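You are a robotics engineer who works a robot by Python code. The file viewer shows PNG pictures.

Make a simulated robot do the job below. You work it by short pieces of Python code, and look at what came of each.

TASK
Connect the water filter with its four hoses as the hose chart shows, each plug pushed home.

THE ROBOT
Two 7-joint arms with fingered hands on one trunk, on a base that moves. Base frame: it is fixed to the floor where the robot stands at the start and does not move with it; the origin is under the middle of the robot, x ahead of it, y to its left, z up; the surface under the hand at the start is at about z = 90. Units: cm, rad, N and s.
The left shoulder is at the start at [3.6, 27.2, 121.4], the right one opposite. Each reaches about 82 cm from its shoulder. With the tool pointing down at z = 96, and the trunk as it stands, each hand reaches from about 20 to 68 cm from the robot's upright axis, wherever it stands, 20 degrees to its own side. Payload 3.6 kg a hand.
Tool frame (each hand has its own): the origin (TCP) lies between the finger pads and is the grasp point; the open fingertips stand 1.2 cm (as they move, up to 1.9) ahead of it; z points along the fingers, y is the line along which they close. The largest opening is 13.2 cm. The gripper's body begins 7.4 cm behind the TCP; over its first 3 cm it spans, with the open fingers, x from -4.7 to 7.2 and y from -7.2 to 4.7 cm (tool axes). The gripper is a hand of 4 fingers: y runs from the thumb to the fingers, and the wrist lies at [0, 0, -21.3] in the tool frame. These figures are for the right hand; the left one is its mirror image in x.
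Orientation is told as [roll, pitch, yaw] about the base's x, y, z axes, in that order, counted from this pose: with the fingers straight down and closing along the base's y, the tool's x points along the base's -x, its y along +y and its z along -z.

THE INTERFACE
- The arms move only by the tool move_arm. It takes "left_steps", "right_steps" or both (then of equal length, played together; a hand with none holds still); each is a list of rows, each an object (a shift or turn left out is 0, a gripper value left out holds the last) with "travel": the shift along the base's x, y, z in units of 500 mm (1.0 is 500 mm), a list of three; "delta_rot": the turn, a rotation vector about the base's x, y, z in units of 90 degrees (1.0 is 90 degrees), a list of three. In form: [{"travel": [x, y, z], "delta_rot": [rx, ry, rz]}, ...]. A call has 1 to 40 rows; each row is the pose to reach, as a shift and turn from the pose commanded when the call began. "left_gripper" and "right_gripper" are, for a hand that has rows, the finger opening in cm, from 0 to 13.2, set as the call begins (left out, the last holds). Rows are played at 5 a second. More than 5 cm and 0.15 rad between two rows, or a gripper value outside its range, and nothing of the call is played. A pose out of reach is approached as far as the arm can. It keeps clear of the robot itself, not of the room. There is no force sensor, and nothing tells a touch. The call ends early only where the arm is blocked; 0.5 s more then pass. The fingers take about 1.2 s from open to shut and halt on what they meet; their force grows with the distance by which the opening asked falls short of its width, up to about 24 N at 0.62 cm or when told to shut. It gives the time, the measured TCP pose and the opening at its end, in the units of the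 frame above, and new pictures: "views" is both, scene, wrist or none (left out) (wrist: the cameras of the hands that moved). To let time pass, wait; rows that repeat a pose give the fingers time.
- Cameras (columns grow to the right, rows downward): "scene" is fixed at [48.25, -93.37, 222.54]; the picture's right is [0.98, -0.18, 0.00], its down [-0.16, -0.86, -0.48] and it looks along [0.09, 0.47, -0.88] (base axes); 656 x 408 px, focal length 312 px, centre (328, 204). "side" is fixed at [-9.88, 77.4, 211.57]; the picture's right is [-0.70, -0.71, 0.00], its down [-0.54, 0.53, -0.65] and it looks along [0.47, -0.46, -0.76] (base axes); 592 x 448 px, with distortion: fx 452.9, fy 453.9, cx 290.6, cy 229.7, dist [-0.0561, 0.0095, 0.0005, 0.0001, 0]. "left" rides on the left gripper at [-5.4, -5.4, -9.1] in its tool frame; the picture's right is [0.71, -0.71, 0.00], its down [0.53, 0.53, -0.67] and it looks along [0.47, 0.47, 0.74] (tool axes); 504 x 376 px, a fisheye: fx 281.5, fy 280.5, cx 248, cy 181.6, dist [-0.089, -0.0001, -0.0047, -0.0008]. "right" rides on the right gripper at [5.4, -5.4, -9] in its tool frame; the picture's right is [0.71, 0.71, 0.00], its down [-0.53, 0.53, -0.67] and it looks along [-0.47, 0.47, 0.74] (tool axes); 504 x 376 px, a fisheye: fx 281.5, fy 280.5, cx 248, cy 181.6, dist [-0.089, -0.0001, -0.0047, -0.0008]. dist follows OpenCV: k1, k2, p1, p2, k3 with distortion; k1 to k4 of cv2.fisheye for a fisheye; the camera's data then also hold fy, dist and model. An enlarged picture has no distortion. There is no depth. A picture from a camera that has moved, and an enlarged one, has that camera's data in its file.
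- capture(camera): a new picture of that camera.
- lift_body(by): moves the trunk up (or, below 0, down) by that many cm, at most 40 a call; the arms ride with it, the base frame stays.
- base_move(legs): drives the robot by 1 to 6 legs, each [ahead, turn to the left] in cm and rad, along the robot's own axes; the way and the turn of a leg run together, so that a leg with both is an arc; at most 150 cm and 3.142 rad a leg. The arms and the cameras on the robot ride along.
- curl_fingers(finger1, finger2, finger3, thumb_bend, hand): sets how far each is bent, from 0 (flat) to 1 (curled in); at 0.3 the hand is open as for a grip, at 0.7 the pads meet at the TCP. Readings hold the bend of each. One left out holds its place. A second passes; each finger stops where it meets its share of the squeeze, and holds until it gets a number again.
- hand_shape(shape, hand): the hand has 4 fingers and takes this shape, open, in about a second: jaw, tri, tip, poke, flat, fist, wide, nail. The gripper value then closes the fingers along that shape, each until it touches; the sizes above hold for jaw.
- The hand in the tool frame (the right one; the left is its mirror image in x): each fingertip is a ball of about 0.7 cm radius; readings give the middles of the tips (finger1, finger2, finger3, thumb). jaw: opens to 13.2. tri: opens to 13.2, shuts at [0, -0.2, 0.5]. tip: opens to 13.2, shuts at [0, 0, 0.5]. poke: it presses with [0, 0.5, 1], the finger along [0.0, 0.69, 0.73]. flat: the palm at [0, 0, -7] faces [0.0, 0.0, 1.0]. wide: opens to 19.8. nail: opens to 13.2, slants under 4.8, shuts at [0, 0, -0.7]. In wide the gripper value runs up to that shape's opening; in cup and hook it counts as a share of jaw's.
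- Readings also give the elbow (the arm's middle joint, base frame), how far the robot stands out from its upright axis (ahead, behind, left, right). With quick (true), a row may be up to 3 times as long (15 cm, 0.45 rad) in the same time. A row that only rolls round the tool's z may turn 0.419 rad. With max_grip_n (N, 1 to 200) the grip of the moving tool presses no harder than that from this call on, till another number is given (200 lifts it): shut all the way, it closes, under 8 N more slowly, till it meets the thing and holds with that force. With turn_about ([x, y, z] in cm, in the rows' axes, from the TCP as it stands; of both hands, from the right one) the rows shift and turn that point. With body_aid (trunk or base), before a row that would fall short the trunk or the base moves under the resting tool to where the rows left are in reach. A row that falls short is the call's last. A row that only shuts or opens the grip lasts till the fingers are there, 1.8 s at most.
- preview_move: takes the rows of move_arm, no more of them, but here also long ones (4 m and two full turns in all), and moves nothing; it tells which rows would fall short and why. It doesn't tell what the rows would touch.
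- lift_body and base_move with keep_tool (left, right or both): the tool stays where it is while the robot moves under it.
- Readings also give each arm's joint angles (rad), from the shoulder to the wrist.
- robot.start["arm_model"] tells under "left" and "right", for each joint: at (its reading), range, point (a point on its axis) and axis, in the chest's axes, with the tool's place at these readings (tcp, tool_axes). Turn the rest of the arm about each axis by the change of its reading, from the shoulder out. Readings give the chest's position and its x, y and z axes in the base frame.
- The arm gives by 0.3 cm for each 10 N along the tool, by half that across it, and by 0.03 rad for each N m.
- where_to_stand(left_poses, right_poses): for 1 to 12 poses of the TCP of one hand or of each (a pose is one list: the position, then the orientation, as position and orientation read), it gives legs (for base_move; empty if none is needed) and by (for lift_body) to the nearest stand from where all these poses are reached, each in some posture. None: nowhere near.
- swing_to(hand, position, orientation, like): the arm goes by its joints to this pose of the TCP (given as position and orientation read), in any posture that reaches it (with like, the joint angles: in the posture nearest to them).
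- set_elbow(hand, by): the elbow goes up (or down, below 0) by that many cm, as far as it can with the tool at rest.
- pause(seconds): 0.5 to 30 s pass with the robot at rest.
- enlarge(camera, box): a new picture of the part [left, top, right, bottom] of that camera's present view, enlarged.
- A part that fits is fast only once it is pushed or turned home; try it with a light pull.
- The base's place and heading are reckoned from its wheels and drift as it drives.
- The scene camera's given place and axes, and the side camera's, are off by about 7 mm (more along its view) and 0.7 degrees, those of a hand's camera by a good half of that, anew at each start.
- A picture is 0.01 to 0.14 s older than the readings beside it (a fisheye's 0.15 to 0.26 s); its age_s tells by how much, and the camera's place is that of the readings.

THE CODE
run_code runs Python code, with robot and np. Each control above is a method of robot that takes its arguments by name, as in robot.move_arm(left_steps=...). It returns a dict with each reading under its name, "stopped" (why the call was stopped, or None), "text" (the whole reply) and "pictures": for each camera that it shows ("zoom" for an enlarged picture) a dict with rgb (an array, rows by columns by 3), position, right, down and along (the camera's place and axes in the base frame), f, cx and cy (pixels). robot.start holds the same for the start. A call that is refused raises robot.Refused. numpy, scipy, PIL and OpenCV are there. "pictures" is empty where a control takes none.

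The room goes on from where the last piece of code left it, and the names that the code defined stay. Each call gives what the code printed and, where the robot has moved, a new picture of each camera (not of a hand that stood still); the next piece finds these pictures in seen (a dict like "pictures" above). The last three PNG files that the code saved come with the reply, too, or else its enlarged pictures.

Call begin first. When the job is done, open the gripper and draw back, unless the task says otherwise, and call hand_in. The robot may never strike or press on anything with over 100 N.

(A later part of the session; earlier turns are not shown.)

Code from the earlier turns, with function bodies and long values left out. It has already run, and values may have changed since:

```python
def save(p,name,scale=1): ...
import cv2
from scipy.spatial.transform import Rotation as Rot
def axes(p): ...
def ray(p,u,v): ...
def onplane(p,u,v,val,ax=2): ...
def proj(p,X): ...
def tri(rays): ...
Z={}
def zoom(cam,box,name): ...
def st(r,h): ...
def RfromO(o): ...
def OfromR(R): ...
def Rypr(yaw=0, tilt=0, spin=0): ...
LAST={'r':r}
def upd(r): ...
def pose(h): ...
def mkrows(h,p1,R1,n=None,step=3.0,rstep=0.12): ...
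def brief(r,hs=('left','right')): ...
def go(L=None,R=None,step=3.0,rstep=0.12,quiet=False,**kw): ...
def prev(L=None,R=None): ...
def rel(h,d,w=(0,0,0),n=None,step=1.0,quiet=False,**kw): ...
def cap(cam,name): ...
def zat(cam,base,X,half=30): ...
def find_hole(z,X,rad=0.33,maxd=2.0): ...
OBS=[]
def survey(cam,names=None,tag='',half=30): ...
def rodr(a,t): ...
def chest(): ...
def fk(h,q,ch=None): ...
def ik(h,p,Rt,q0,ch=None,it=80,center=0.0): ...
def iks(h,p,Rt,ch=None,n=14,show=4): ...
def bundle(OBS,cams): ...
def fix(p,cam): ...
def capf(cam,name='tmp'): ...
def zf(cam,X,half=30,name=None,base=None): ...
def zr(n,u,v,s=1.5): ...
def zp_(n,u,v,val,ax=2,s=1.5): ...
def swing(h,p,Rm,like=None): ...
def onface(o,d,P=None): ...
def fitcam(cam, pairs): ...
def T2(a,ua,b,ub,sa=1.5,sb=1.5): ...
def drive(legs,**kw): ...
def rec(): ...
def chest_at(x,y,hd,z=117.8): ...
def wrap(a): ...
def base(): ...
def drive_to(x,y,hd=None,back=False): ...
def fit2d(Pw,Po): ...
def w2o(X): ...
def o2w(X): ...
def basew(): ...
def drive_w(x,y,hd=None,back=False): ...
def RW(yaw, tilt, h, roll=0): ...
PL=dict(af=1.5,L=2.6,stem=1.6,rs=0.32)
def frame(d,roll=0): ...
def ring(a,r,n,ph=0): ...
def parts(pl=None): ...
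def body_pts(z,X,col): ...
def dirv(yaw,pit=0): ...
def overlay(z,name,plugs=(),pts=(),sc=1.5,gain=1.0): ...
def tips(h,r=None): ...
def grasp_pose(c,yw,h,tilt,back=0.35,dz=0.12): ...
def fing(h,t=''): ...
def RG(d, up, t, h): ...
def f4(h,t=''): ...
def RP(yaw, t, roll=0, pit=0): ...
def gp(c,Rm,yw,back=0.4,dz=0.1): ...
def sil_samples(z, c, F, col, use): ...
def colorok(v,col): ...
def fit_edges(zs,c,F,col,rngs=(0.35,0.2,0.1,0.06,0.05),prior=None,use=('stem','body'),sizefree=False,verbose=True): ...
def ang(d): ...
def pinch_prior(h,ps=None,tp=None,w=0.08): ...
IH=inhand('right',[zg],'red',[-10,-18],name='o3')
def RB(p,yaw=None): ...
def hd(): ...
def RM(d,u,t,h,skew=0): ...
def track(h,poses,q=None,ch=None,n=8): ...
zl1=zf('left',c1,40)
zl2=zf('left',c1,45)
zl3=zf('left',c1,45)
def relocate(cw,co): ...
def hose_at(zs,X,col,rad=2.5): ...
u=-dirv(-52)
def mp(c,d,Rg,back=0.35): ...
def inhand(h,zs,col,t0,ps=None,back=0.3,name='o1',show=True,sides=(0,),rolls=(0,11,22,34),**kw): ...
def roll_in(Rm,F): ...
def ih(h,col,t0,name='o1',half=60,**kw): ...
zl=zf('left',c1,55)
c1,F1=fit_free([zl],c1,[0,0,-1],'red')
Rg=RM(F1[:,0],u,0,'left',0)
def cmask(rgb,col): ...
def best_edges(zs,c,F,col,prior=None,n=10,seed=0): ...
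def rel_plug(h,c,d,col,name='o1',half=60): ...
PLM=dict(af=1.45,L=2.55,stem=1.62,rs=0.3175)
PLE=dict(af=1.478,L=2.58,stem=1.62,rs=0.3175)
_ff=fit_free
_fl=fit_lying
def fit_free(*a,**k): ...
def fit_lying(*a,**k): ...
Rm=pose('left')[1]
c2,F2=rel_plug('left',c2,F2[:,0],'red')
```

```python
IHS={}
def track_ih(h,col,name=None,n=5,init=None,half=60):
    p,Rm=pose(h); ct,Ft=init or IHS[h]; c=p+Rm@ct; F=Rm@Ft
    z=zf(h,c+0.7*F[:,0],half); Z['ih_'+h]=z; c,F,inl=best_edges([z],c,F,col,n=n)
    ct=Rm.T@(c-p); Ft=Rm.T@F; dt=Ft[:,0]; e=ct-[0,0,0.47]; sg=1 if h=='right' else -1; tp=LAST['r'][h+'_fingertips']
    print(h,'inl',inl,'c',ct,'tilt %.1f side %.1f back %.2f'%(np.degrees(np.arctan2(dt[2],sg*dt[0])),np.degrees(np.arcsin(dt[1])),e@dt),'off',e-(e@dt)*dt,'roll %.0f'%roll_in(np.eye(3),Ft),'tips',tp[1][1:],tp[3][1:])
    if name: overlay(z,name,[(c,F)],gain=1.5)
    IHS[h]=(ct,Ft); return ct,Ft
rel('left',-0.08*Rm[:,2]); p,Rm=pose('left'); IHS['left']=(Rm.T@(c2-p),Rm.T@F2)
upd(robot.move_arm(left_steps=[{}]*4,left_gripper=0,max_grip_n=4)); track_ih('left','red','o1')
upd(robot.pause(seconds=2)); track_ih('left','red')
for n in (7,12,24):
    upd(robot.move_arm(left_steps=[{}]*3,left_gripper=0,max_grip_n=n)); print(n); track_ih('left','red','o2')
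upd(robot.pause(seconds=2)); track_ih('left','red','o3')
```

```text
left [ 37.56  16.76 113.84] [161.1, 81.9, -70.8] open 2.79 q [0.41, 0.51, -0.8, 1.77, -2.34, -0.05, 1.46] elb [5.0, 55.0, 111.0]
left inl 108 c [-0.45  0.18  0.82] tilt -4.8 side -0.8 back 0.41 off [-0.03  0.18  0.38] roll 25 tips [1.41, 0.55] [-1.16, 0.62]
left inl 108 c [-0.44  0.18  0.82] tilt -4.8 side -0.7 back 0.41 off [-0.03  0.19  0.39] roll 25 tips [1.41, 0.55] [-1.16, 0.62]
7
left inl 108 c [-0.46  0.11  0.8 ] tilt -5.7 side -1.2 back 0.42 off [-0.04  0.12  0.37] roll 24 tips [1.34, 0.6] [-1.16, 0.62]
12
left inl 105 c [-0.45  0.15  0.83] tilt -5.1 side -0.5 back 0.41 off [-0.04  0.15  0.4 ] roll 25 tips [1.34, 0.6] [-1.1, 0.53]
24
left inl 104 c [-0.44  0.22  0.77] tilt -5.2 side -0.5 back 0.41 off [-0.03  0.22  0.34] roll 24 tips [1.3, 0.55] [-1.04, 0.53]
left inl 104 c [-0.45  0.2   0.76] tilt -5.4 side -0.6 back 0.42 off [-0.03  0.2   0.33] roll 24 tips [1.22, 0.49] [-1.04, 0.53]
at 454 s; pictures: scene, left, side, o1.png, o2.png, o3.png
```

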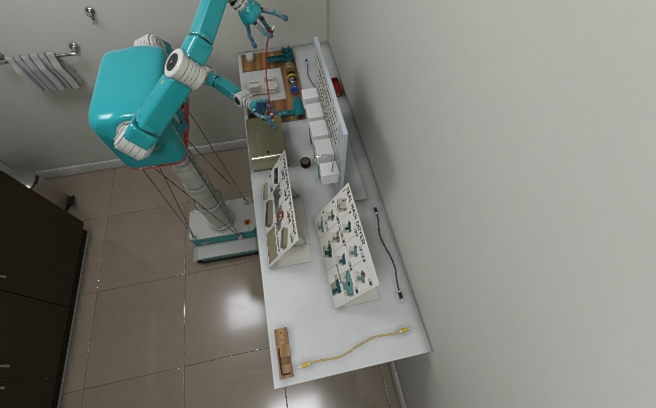

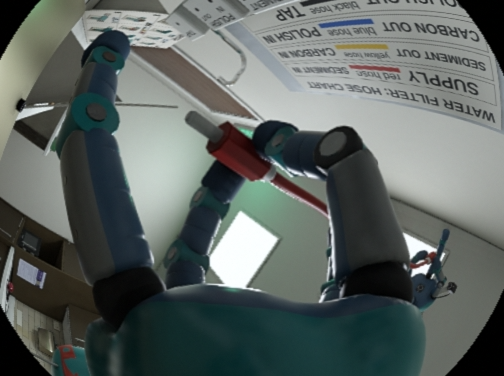

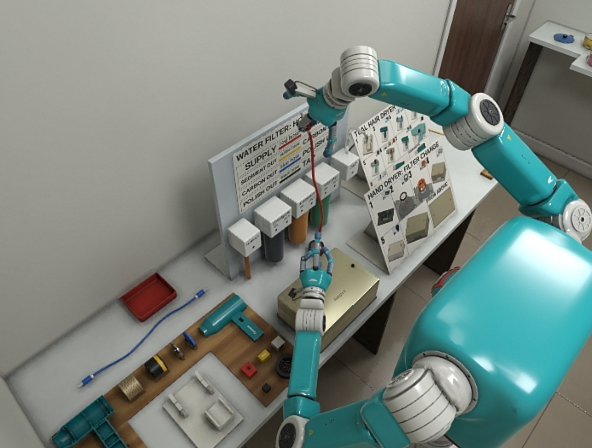

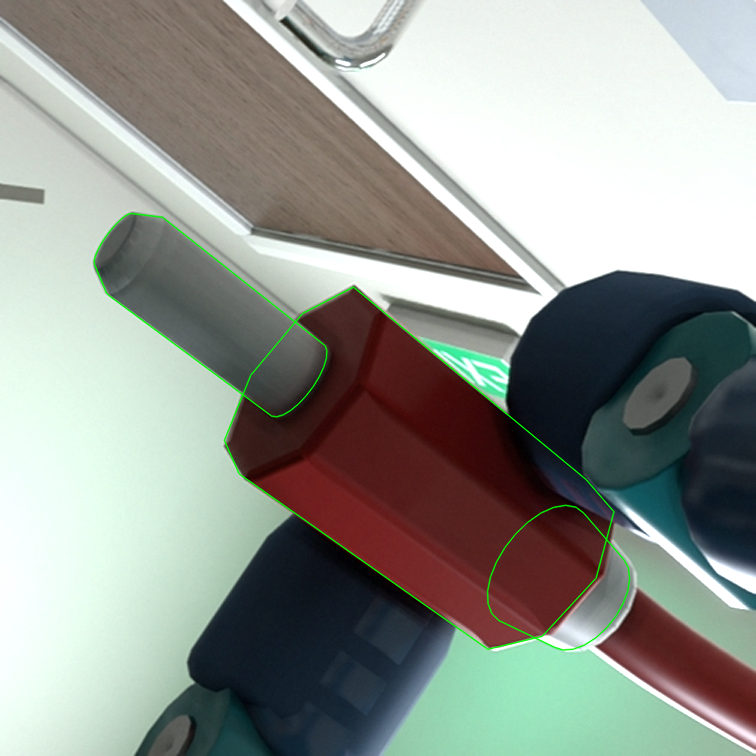

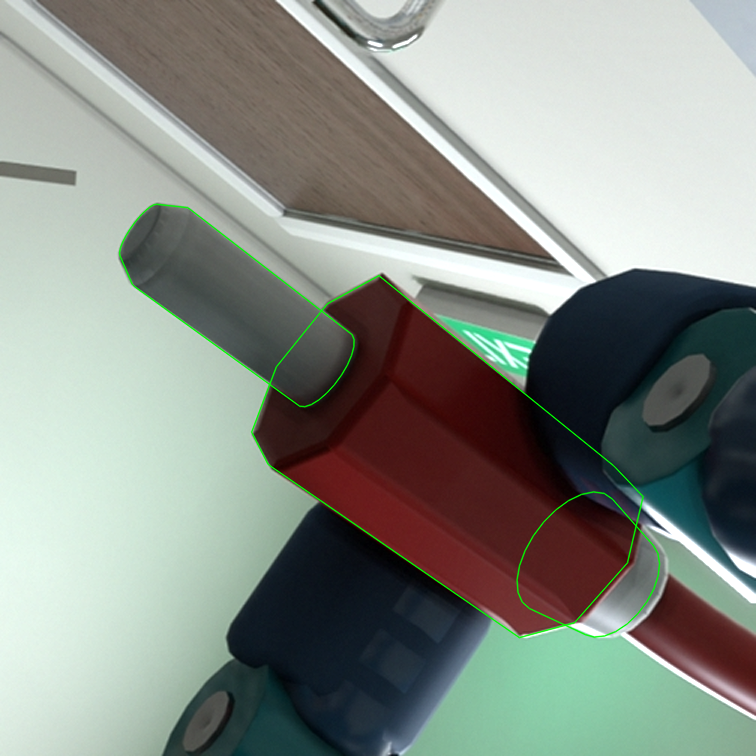

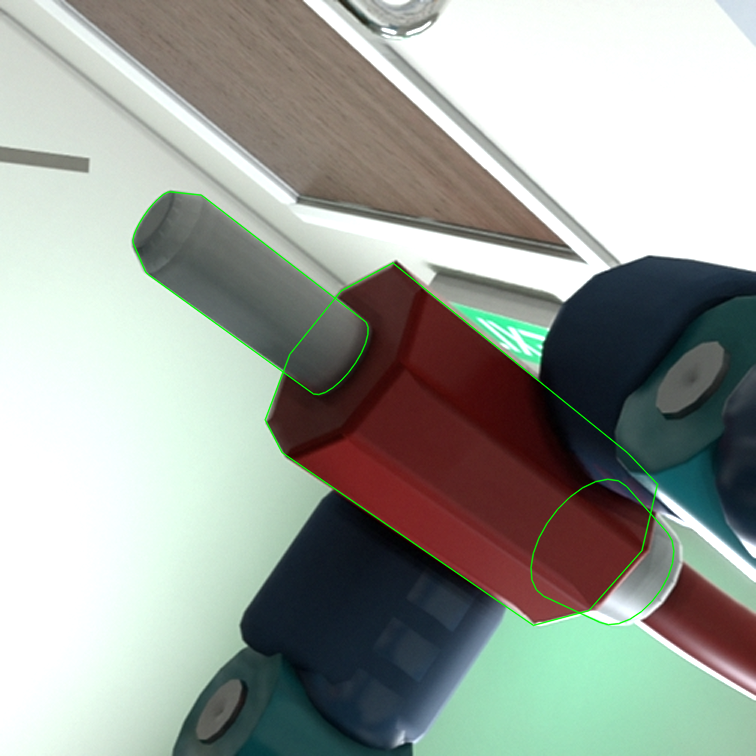

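```python
IHS['right']=IH
track_ih('right','red','o1',n=16)
zf('scene',o2w(pose('left')[0]),16,'s2')
zf('side',o2w(pose('left')[0]),22,'s1')
```

```text
right inl 97 c [0.15 0.25 0.66] tilt -20.9 side -0.2 back 0.07 off [0.08 0.25 0.21] roll 32 tips [0.93, 0.5] [-1.23, 0.47]
at 454 s; pictures: o1.png, s2.png, s1.png
```

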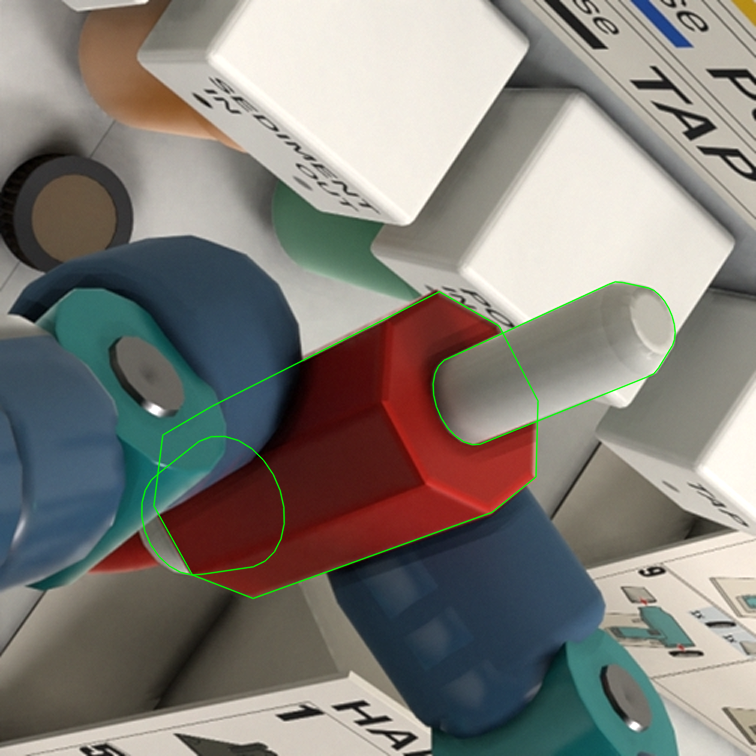

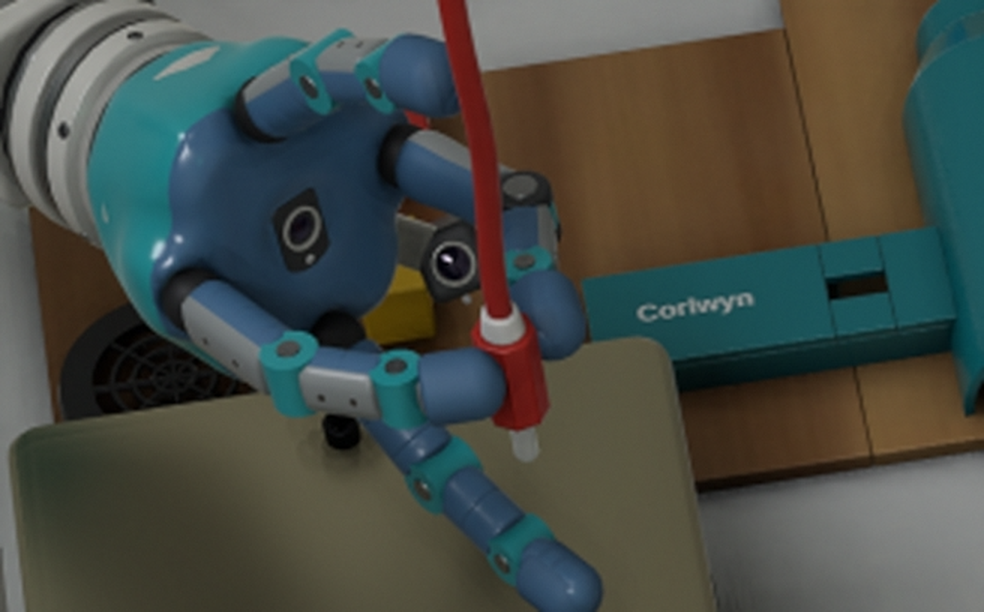

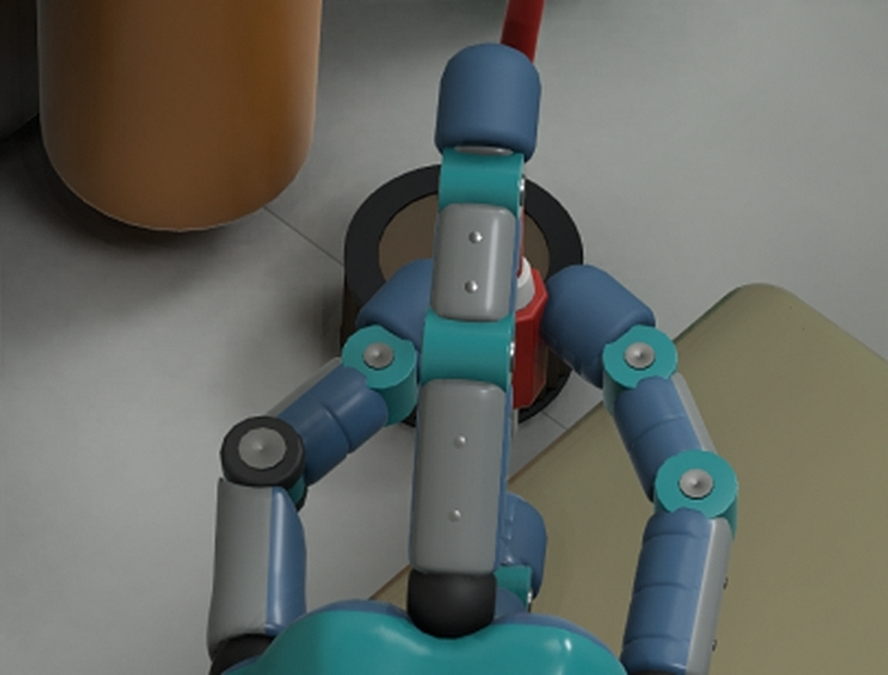

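```python
def rot_about(h,w,pt_tool=(0,0,0.5),shift=(0,0,0),rstep=0.05,**kw):
    p,Rm=pose(h); w=np.array(w,float); n=min(40,max(1,int(np.ceil(np.linalg.norm(w)/rstep)),int(np.ceil(np.linalg.norm(shift)/1.0))))
    rows=[{'travel':(np.array(shift)*k/n/50).tolist(),'delta_rot':(w*k/n/(np.pi/2)).tolist()} for k in range(1,n+1)]
    r=upd(robot.move_arm(**{h+'_steps':rows},turn_about=(Rm@np.array(pt_tool,float)).tolist(),**kw)); brief(r,[h]); return r
def pitch(h,deg,**kw):
    # + raises the tilt (tool z swings toward the nose side)
    Rm=pose(h)[1]; sg=1 if h=='right' else -1; return rot_about(h,sg*Rm[:,1]*np.radians(deg),**kw)
Rm=pose('left')[1]
rot_about('left',-Rm[:,2]*np.radians(-14))
pitch('left',18); track_ih('left','red','o1')
zf('scene',o2w(pose('left')[0])+[0,0,3],20,'s2')
zf('side',o2w(pose('left')[0])+[0,0,3],30,'s1')
```

```text
left [ 37.7   16.68 113.82] [-125.0, 76.2, 3.9] open 0.9 q [0.4, 0.5, -0.79, 1.76, -2.44, -0.05, 1.31] elb [5.0, 55.0, 111.0]
left [ 37.79  16.73 114.03] [-48.9, 75.1, 81.9] open 0.92 q [0.34, 0.36, -0.58, 1.95, -2.58, 0.57, 1.35] elb [4.0, 52.0, 109.0]
left inl 109 c [-0.46  0.35  0.56] tilt -4.3 side -0.4 back 0.45 off [-0.01  0.35  0.12] roll 22 tips [1.29, 0.48] [-1.04, 0.53]
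at 459 s; pictures: scene, left, side, o1.png, s2.png, s1.png
```

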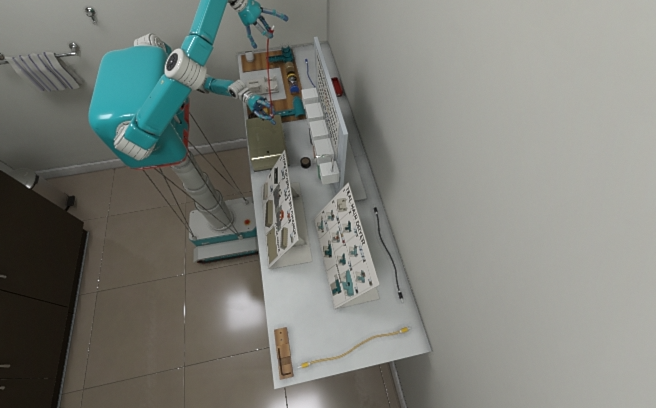

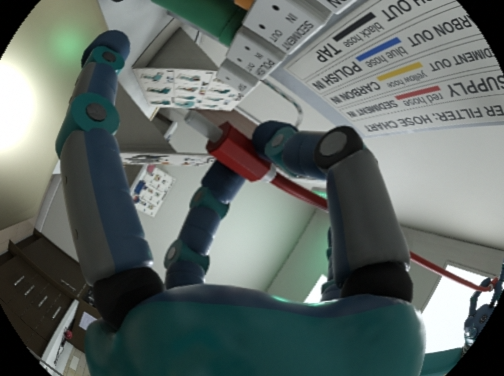

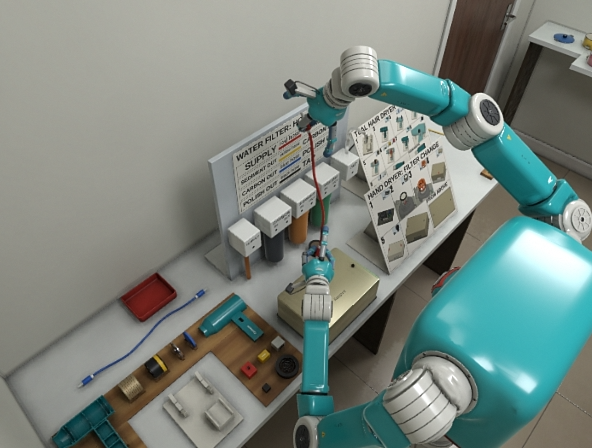

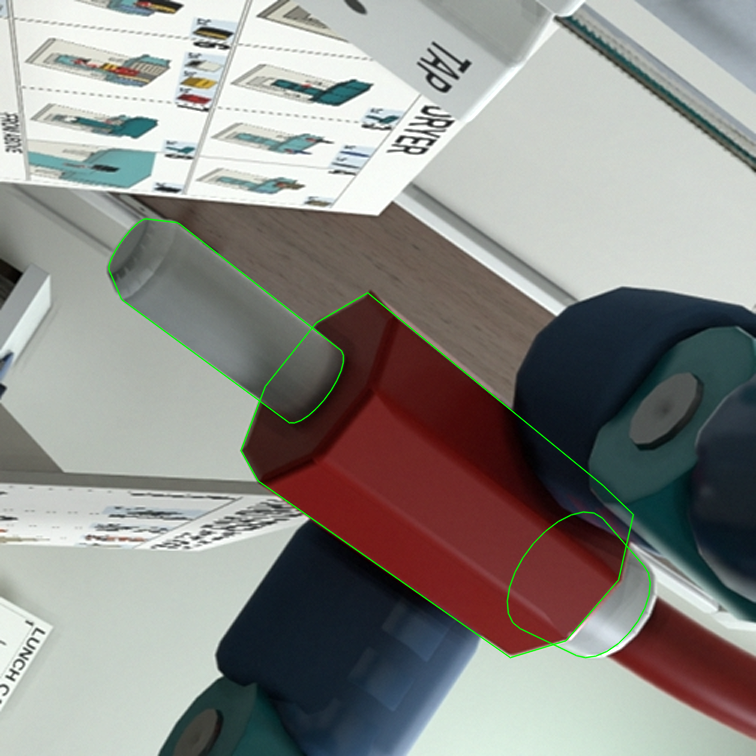

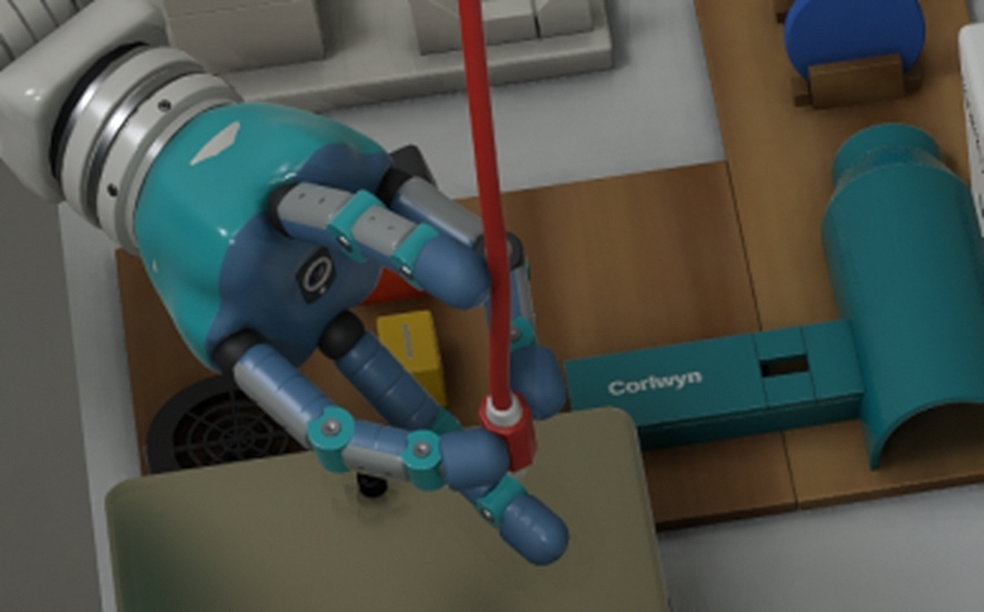

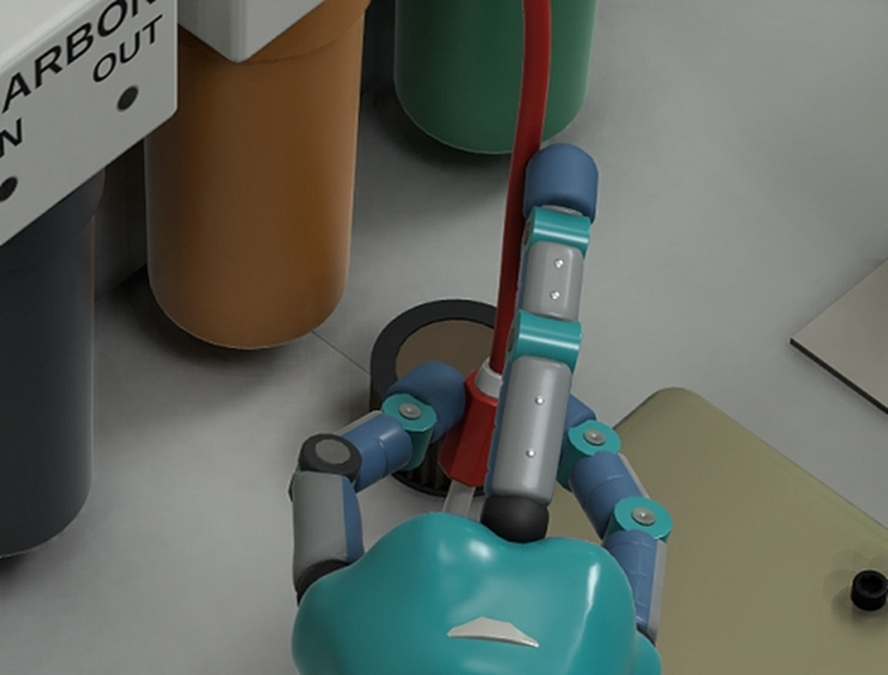

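```python
TC={}
for h in ('left','right'):
    pp=[];AA=[];seen_t=set()
    for o in OBS:
        if o['cam']==h and o['tag'] not in seen_t:
            seen_t.add(o['tag']); p,Rm=o['tool']; pp.append(Rm.T@(o['o']-p)); AA.append(o['A']@Rm)
    print(h,np.mean(pp,0).round(3).tolist(),np.std(pp,0).round(3).tolist(),np.std(AA,0).max())
    U,_,Vt=np.linalg.svd(np.median(AA,0)); TC[h]=(np.median(pp,0),U@Vt)
def retool(z,h):
    p,Rm=pose(h); q=dict(z); q['position']=p+Rm@TC[h][0]; q['right'],q['down'],q['along']=TC[h][1]@Rm.T; return fix(q,h)
def track_ih(h,col,name=None,n=5,init=None,half=60,dts=(0,),lock=True):
    p,Rm=pose(h); ct,Ft=init or IHS[h]; c=p+Rm@ct; F=Rm@Ft; sg=1 if h=='right' else -1; tp=LAST['r'][h+'_fingertips']
    z=retool(zf(h,c+0.7*F[:,0],half),h); Z['ih_'+h]=z; best=None; pc=p+0.5*Rm[:,2]
    for dt_ in dts:
        Q=Rot.from_rotvec(-sg*Rm[:,1]*np.radians(dt_)).as_matrix()
        o=best_edges([z],pc+Q@(c-pc),Q@F,col,n=n)
        if best is None or o[2]>best[2]: best=o
    c,F,inl=best
    ct=Rm.T@(c-p); Ft=Rm.T@F; dt=Ft[:,0]; e=ct-[0,0,0.47]
    print(h,'inl',inl,'c',ct,'tilt %.1f side %.1f back %.2f'%(np.degrees(np.arctan2(dt[2],sg*dt[0])),np.degrees(np.arcsin(dt[1])),e@dt),'off',e-(e@dt)*dt,'roll %.0f'%roll_in(np.eye(3),Ft),'tips',tp[1][1:],tp[3][1:])
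    if name: overlay(z,name,[(c,F)],gain=1.5)
    IHS[h]=(ct,Ft); return ct,Ft
track_ih('left','red'); track_ih('right','red')
upd(robot.move_arm(left_steps=[{}]*3,left_gripper=0,max_grip_n=4)); track_ih('left','red','o1',dts=(0,10))
pitch('left',20); upd(robot.pause(seconds=1)); track_ih('left','red','o2',dts=(0,10,20))
zf('scene',o2w(pose('left')[0])+[0,0,3],20,'s2')
```

```text
left [-5.408, -5.369, -9.058] [0.092, 0.118, 0.075] 0.001223614462541301
right [5.332, -5.378, -8.984] [0.086, 0.052, 0.031] 0.0013004634389476716
left inl 110 c [-0.48  0.32  0.62] tilt -4.0 side -0.3 back 0.46 off [-0.01  0.32  0.18] roll 22 tips [1.29, 0.48] [-1.04, 0.53]
right inl 95 c [0.08 0.06 0.66] tilt -22.0 side -0.4 back 0.00 off [0.08 0.06 0.19] roll 32 tips [0.93, 0.5] [-1.23, 0.47]
left inl 109 c [-0.49  0.23  0.69] tilt -1.7 side 0.5 back 0.49 off [-0.    0.23  0.23] roll 23 tips [1.3, 0.6] [-1.02, 0.65]
left [ 37.72  16.64 114.28] [-21.7, 58.2, 111.5] open 0.77 q [0.48, 0.29, -0.55, 2.02, -2.7, 1.13, 1.52] elb [8.0, 49.0, 111.0]
left inl 97 c [-0.59  0.2   0.76] tilt 15.1 side 2.8 back 0.65 off [0.04 0.17 0.12] roll 23 tips [1.41, 0.57] [-1.02, 0.65]
at 471 s; pictures: scene, left, side, o1.png, o2.png, s2.png
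```

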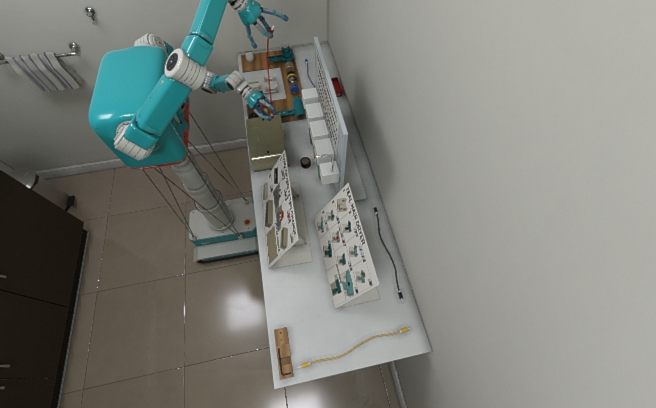

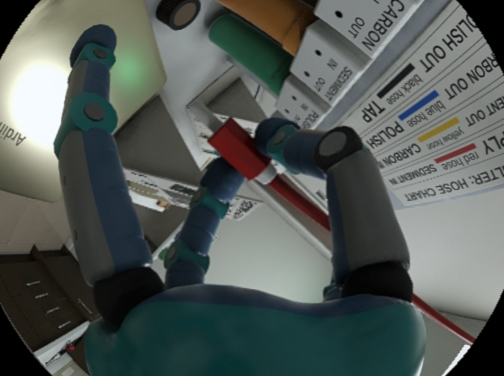

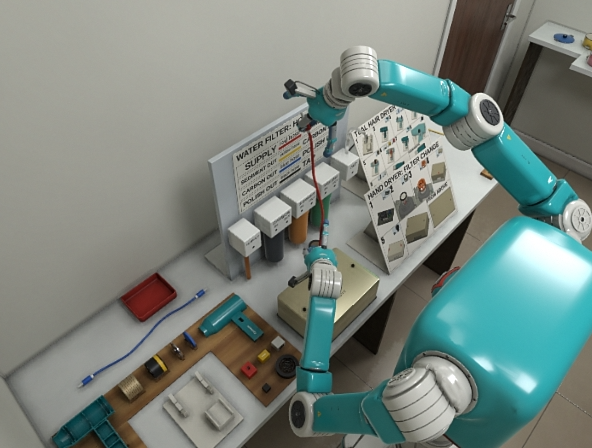

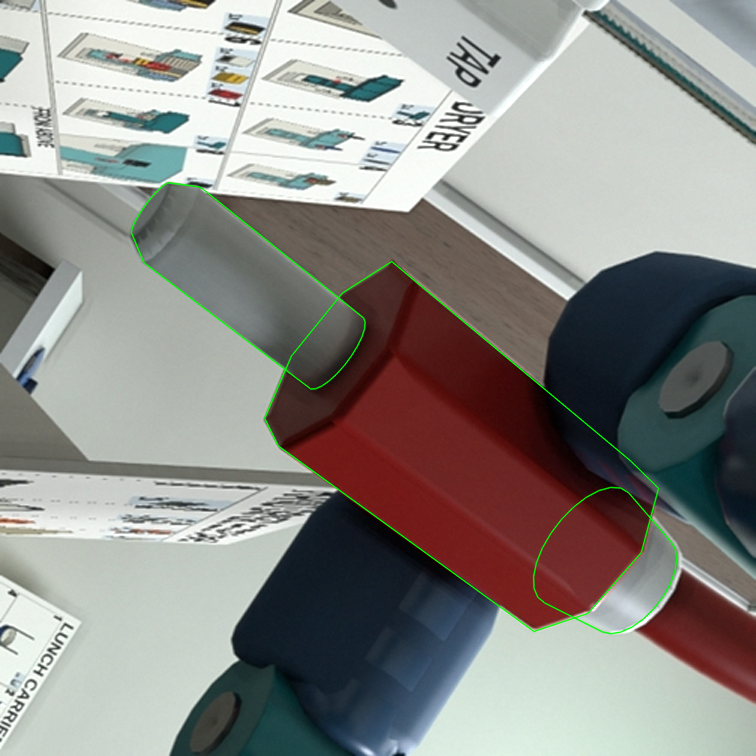

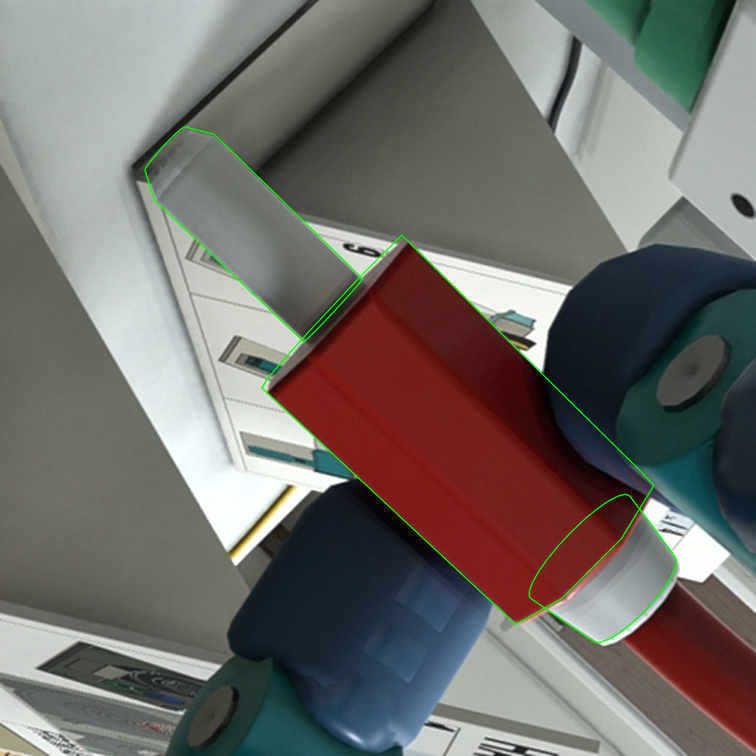

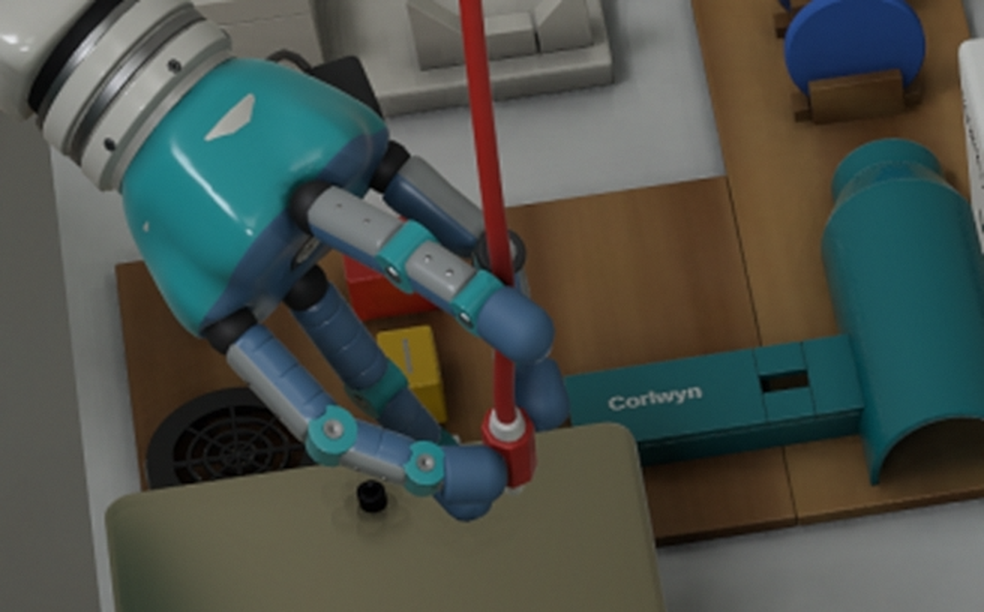

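```python
pitch('left',13,shift=(0,0,-0.3)); upd(robot.pause(seconds=1)); track_ih('left','red','o1',dts=(5,15))
pitch('left',13,shift=(0,0,-0.2)); upd(robot.pause(seconds=1)); track_ih('left','red','o2',dts=(5,15))
zf('scene',o2w(pose('left')[0])+[0,0,3],20,'s2')
```

```text
left [ 37.67  16.64 113.83] [-15.9, 45.8, 118.4] open 0.77 q [0.62, 0.26, -0.57, 1.97, -2.69, 1.42, 1.59] elb [12.0, 47.0, 113.0]
left inl 120 c [-0.45  0.38  1.11] tilt 19.8 side 1.2 back 0.65 off [0.16 0.36 0.42] roll 11 tips [1.41, 0.57] [-1.02, 0.65]
left [ 37.82  16.47 113.72] [-13.3, 33.2, 122.6] open 0.77 q [0.8, 0.26, -0.64, 1.86, -2.61, 1.63, 1.71] elb [16.0, 46.0, 117.0]
left inl 111 c [-0.42  0.27  1.07] tilt 35.8 side 3.3 back 0.71 off [0.15 0.23 0.19] roll 26 tips [1.32, 0.57] [-1.02, 0.65]
at 478 s; pictures: scene, left, side, o1.png, o2.png, s2.png
```

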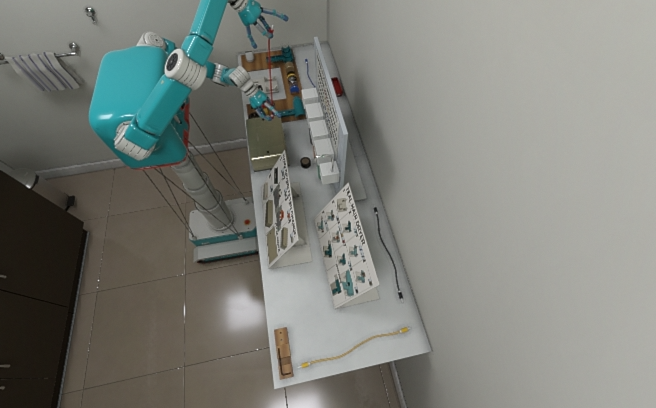

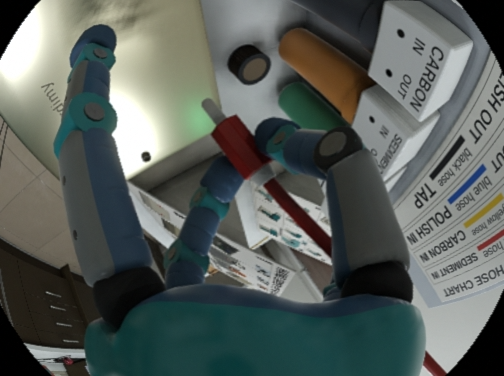

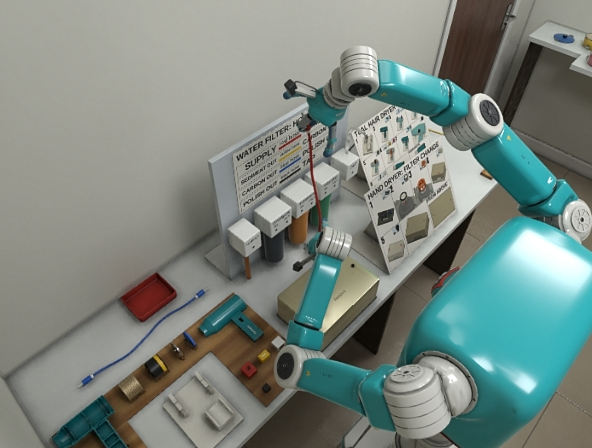

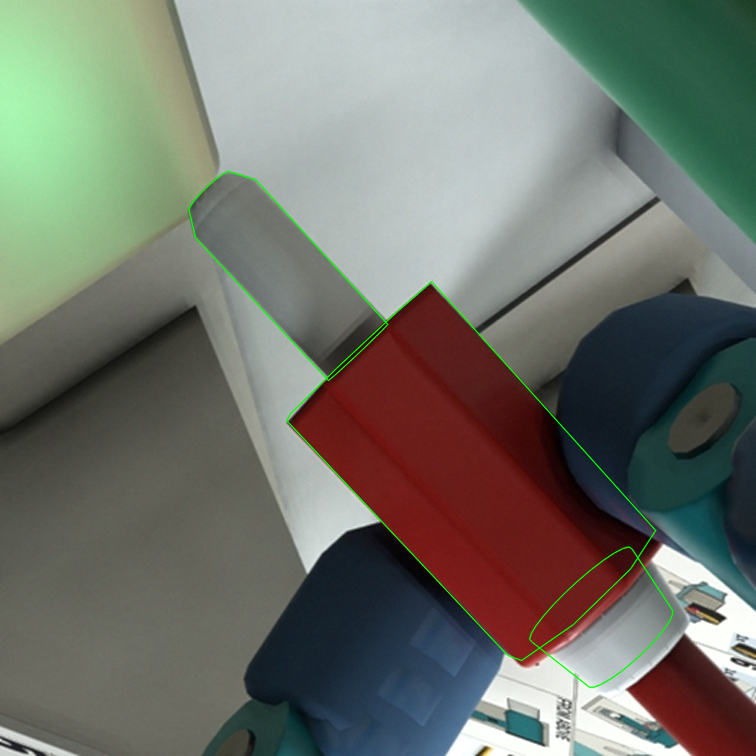

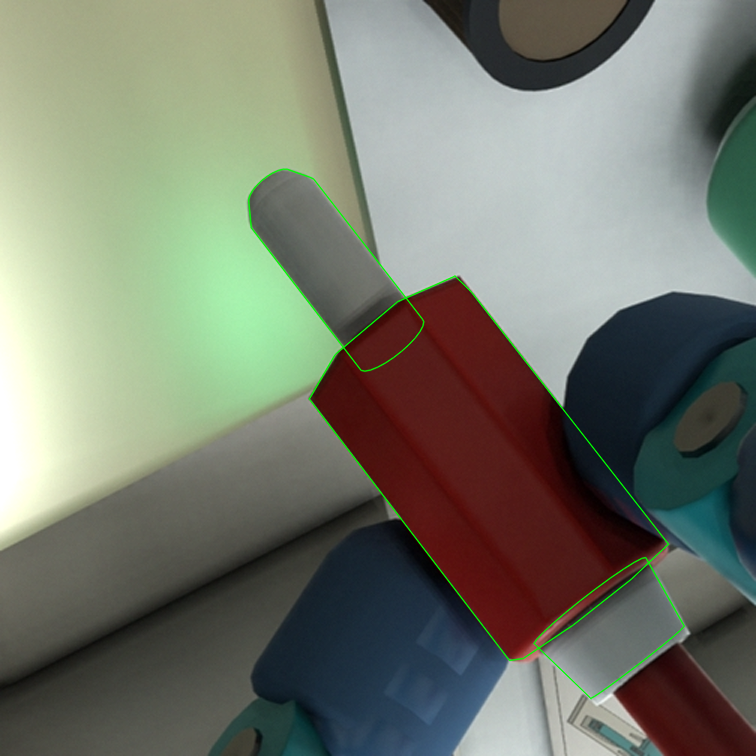

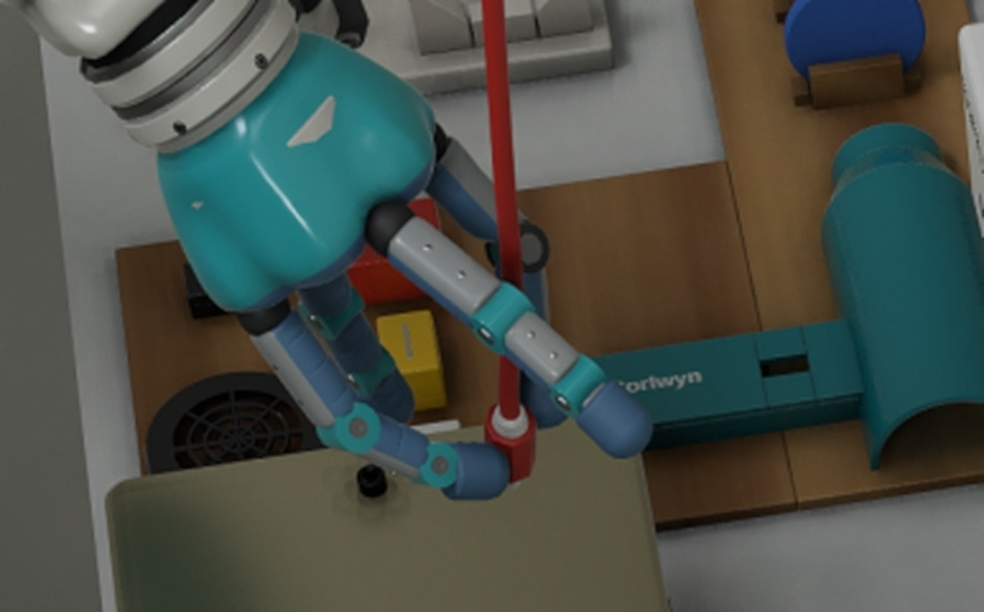

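```python
pitch('left',5); upd(robot.pause(seconds=1)); track_ih('left','red',dts=(0,5))
for n in (7,12,24):
    upd(robot.move_arm(left_steps=[{}]*3,left_gripper=0,max_grip_n=n)); print(n); track_ih('left','red','o2')
upd(robot.pause(seconds=2)); track_ih('left','red','o3'); f4('left')
```

```text
left [ 37.84  16.57 113.73] [-12.7, 28.4, 123.7] open 0.77 q [0.88, 0.27, -0.68, 1.8, -2.55, 1.69, 1.75] elb [18.0, 46.0, 118.0]
left inl 105 c [-0.43  0.22  1.01] tilt 41.7 side 3.6 back 0.69 off [0.09 0.18 0.08] roll 22 tips [1.32, 0.57] [-1.02, 0.65]
7
left inl 108 c [-0.42  0.22  0.96] tilt 42.5 side 2.6 back 0.65 off [0.06 0.19 0.05] roll 23 tips [1.32, 0.57] [-1.02, 0.65]
12
left inl 102 c [-0.42  0.23  0.96] tilt 43.0 side 2.7 back 0.65 off [0.06 0.2  0.05] roll 23 tips [1.32, 0.57] [-1.03, 0.55]
24
left inl 102 c [-0.42  0.23  0.93] tilt 43.1 side 2.4 back 0.63 off [0.04 0.2  0.03] roll 24 tips [1.32, 0.57] [-1.03, 0.55]
left inl 104 c [-0.44  0.21  0.93] tilt 44.4 side 2.8 back 0.65 off [0.02 0.18 0.01] roll 19 tips [1.32, 0.57] [-1.1, 0.5]
 open 0.87 [0.28, 0.66, 0.28, 0.68] [[-7.55, 0.02, 0.33], [-0.01, 1.32, 0.57], [7.48, 0.02, 0.49], [0.04, -1.1, 0.5]]
at 491 s; pictures: scene, left, side, o2.png, o3.png
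```

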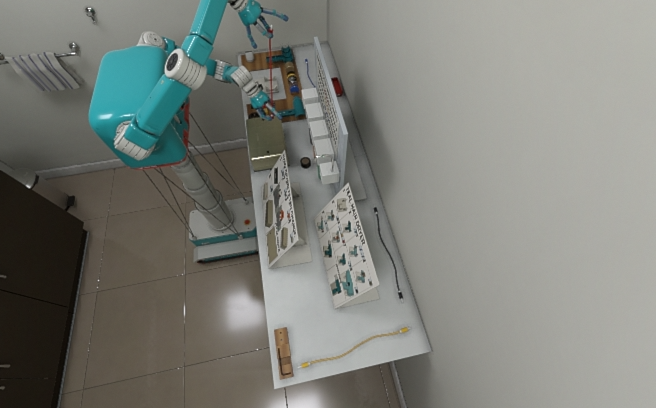

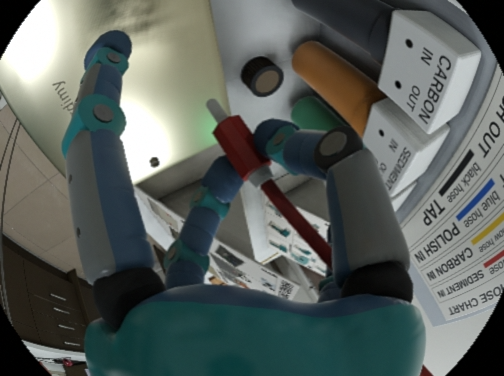

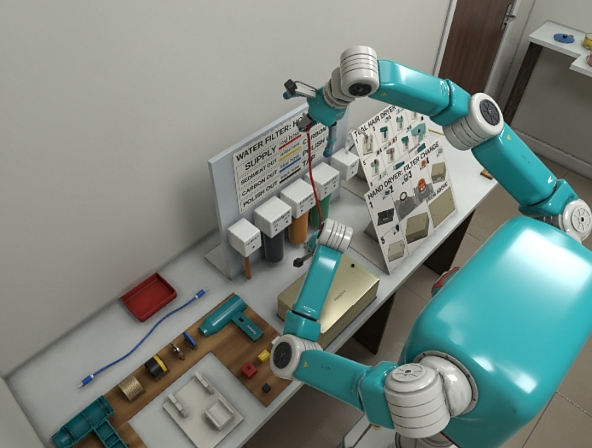

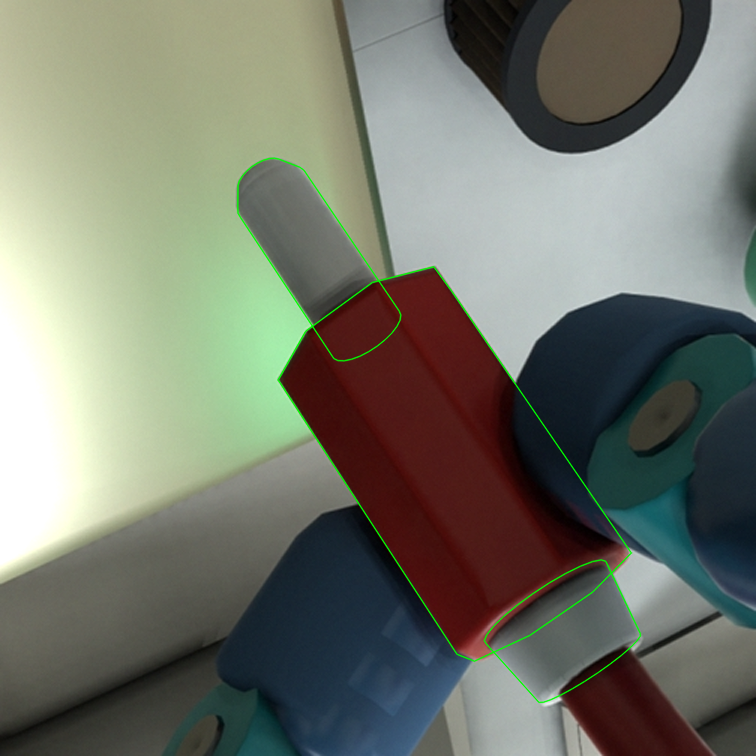

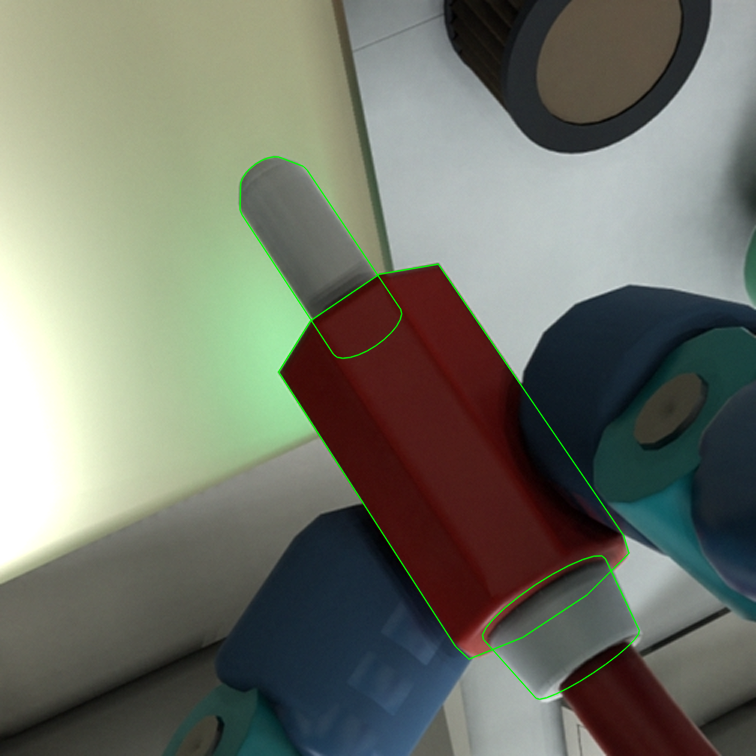

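```python
def RforPlug(h,d,roll=0):
    # tool orientation that makes the held plug point along d with the hand on top
    dt=IHS[h][1][:,0]; ut=-np.array([0,0,1.]); ut=ut-dt*(ut@dt); ut/=np.linalg.norm(ut)
    return frame(d,np.radians(roll))@np.array([dt,np.cross(ut,dt),ut])
Rl0=pose('left')[1]; Rl1=RforPlug('left',dirv(1))
w=Rot.from_matrix(Rl1@Rl0.T).as_rotvec(); print(np.degrees(np.linalg.norm(w)),w/np.linalg.norm(w))
Rlm=Rot.from_rotvec(w/2).as_matrix()@Rl0; print('mid nose',Rlm@IHS['left'][1][:,0],'tool z',Rlm[:,2])
track('left',[([39,22,116],Rlm),([45,26,114],Rl1)])
track('right',[([40,4,142],RW(-20,30,'right')),([37,1,130],RW(-40,25,'right'))])
go(R=([41,6,144],RW(-20,30,'right')),step=0.8,rstep=0.05)
go(L=([39,22,116],Rlm),R=([39,2,137],RW(-30,28,'right')),step=0.8,rstep=0.05)
track_ih('left','red','o1',dts=(0,-8))
```

```text
136.87709208104468 [ 0.62 -0.19 -0.76]
mid nose [ 0.6   0.64 -0.48] tool z [ 0.51 -0.03 -0.86]
left [ 39  22 116] [ 1.46  0.65 -1.36  1.85 -2.13  1.41  1.09] err 0.0 margin 0.35 elbow [ 23.  51. 137.] wrist [ 28.  23. 134.]
left [ 45  26 114] [ 1.67  0.68 -1.8   1.8  -2.35  1.1   0.19] err 0.0 margin 0.49 elbow [ 22.  50. 143.] wrist [ 30.  26. 129.]
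right [ 40   4 142] [ 2.18  0.73 -1.57  1.49 -1.42  1.55 -0.06] err 0.0 margin 0.33 elbow [ 16. -18. 158.] wrist [ 30.   8. 160.]
right [ 37   1 130] [ 2.11  0.73 -1.76  1.71 -1.39  1.44  0.42] err 0.0 margin 0.45 elbow [ 18. -19. 156.] wrist [ 30.   7. 149.]
right [ 40.99   5.93 144.03] [0.3, 30.1, 160.4] open 1.16 q [2.05, 0.63, -1.3, 1.34, -1.6, 1.75, -0.12] elb [19.0, -16.0, 155.0]
left [ 39.08  21.81 115.99] [-28.5, -11.3, 66.4] open 0.86 q [1.19, 0.54, -1.02, 1.84, -2.33, 1.66, 0.9] elb [22.0, 50.0, 129.0]
right [ 39.05   1.88 136.9 ] [-0.2, 27.6, 149.8] open 1.16 q [1.94, 0.74, -1.33, 1.59, -1.59, 1.75, 0.17] elb [20.0, -20.0, 152.0]
left inl 101 c [-0.53  0.18  0.81] tilt 45.3 side 3.1 back 0.62 off [-0.09  0.14 -0.1 ] roll 20 tips [1.22, 0.49] [-1.06, 0.5]
at 503 s; pictures: scene, right, left, side, o1.png
```

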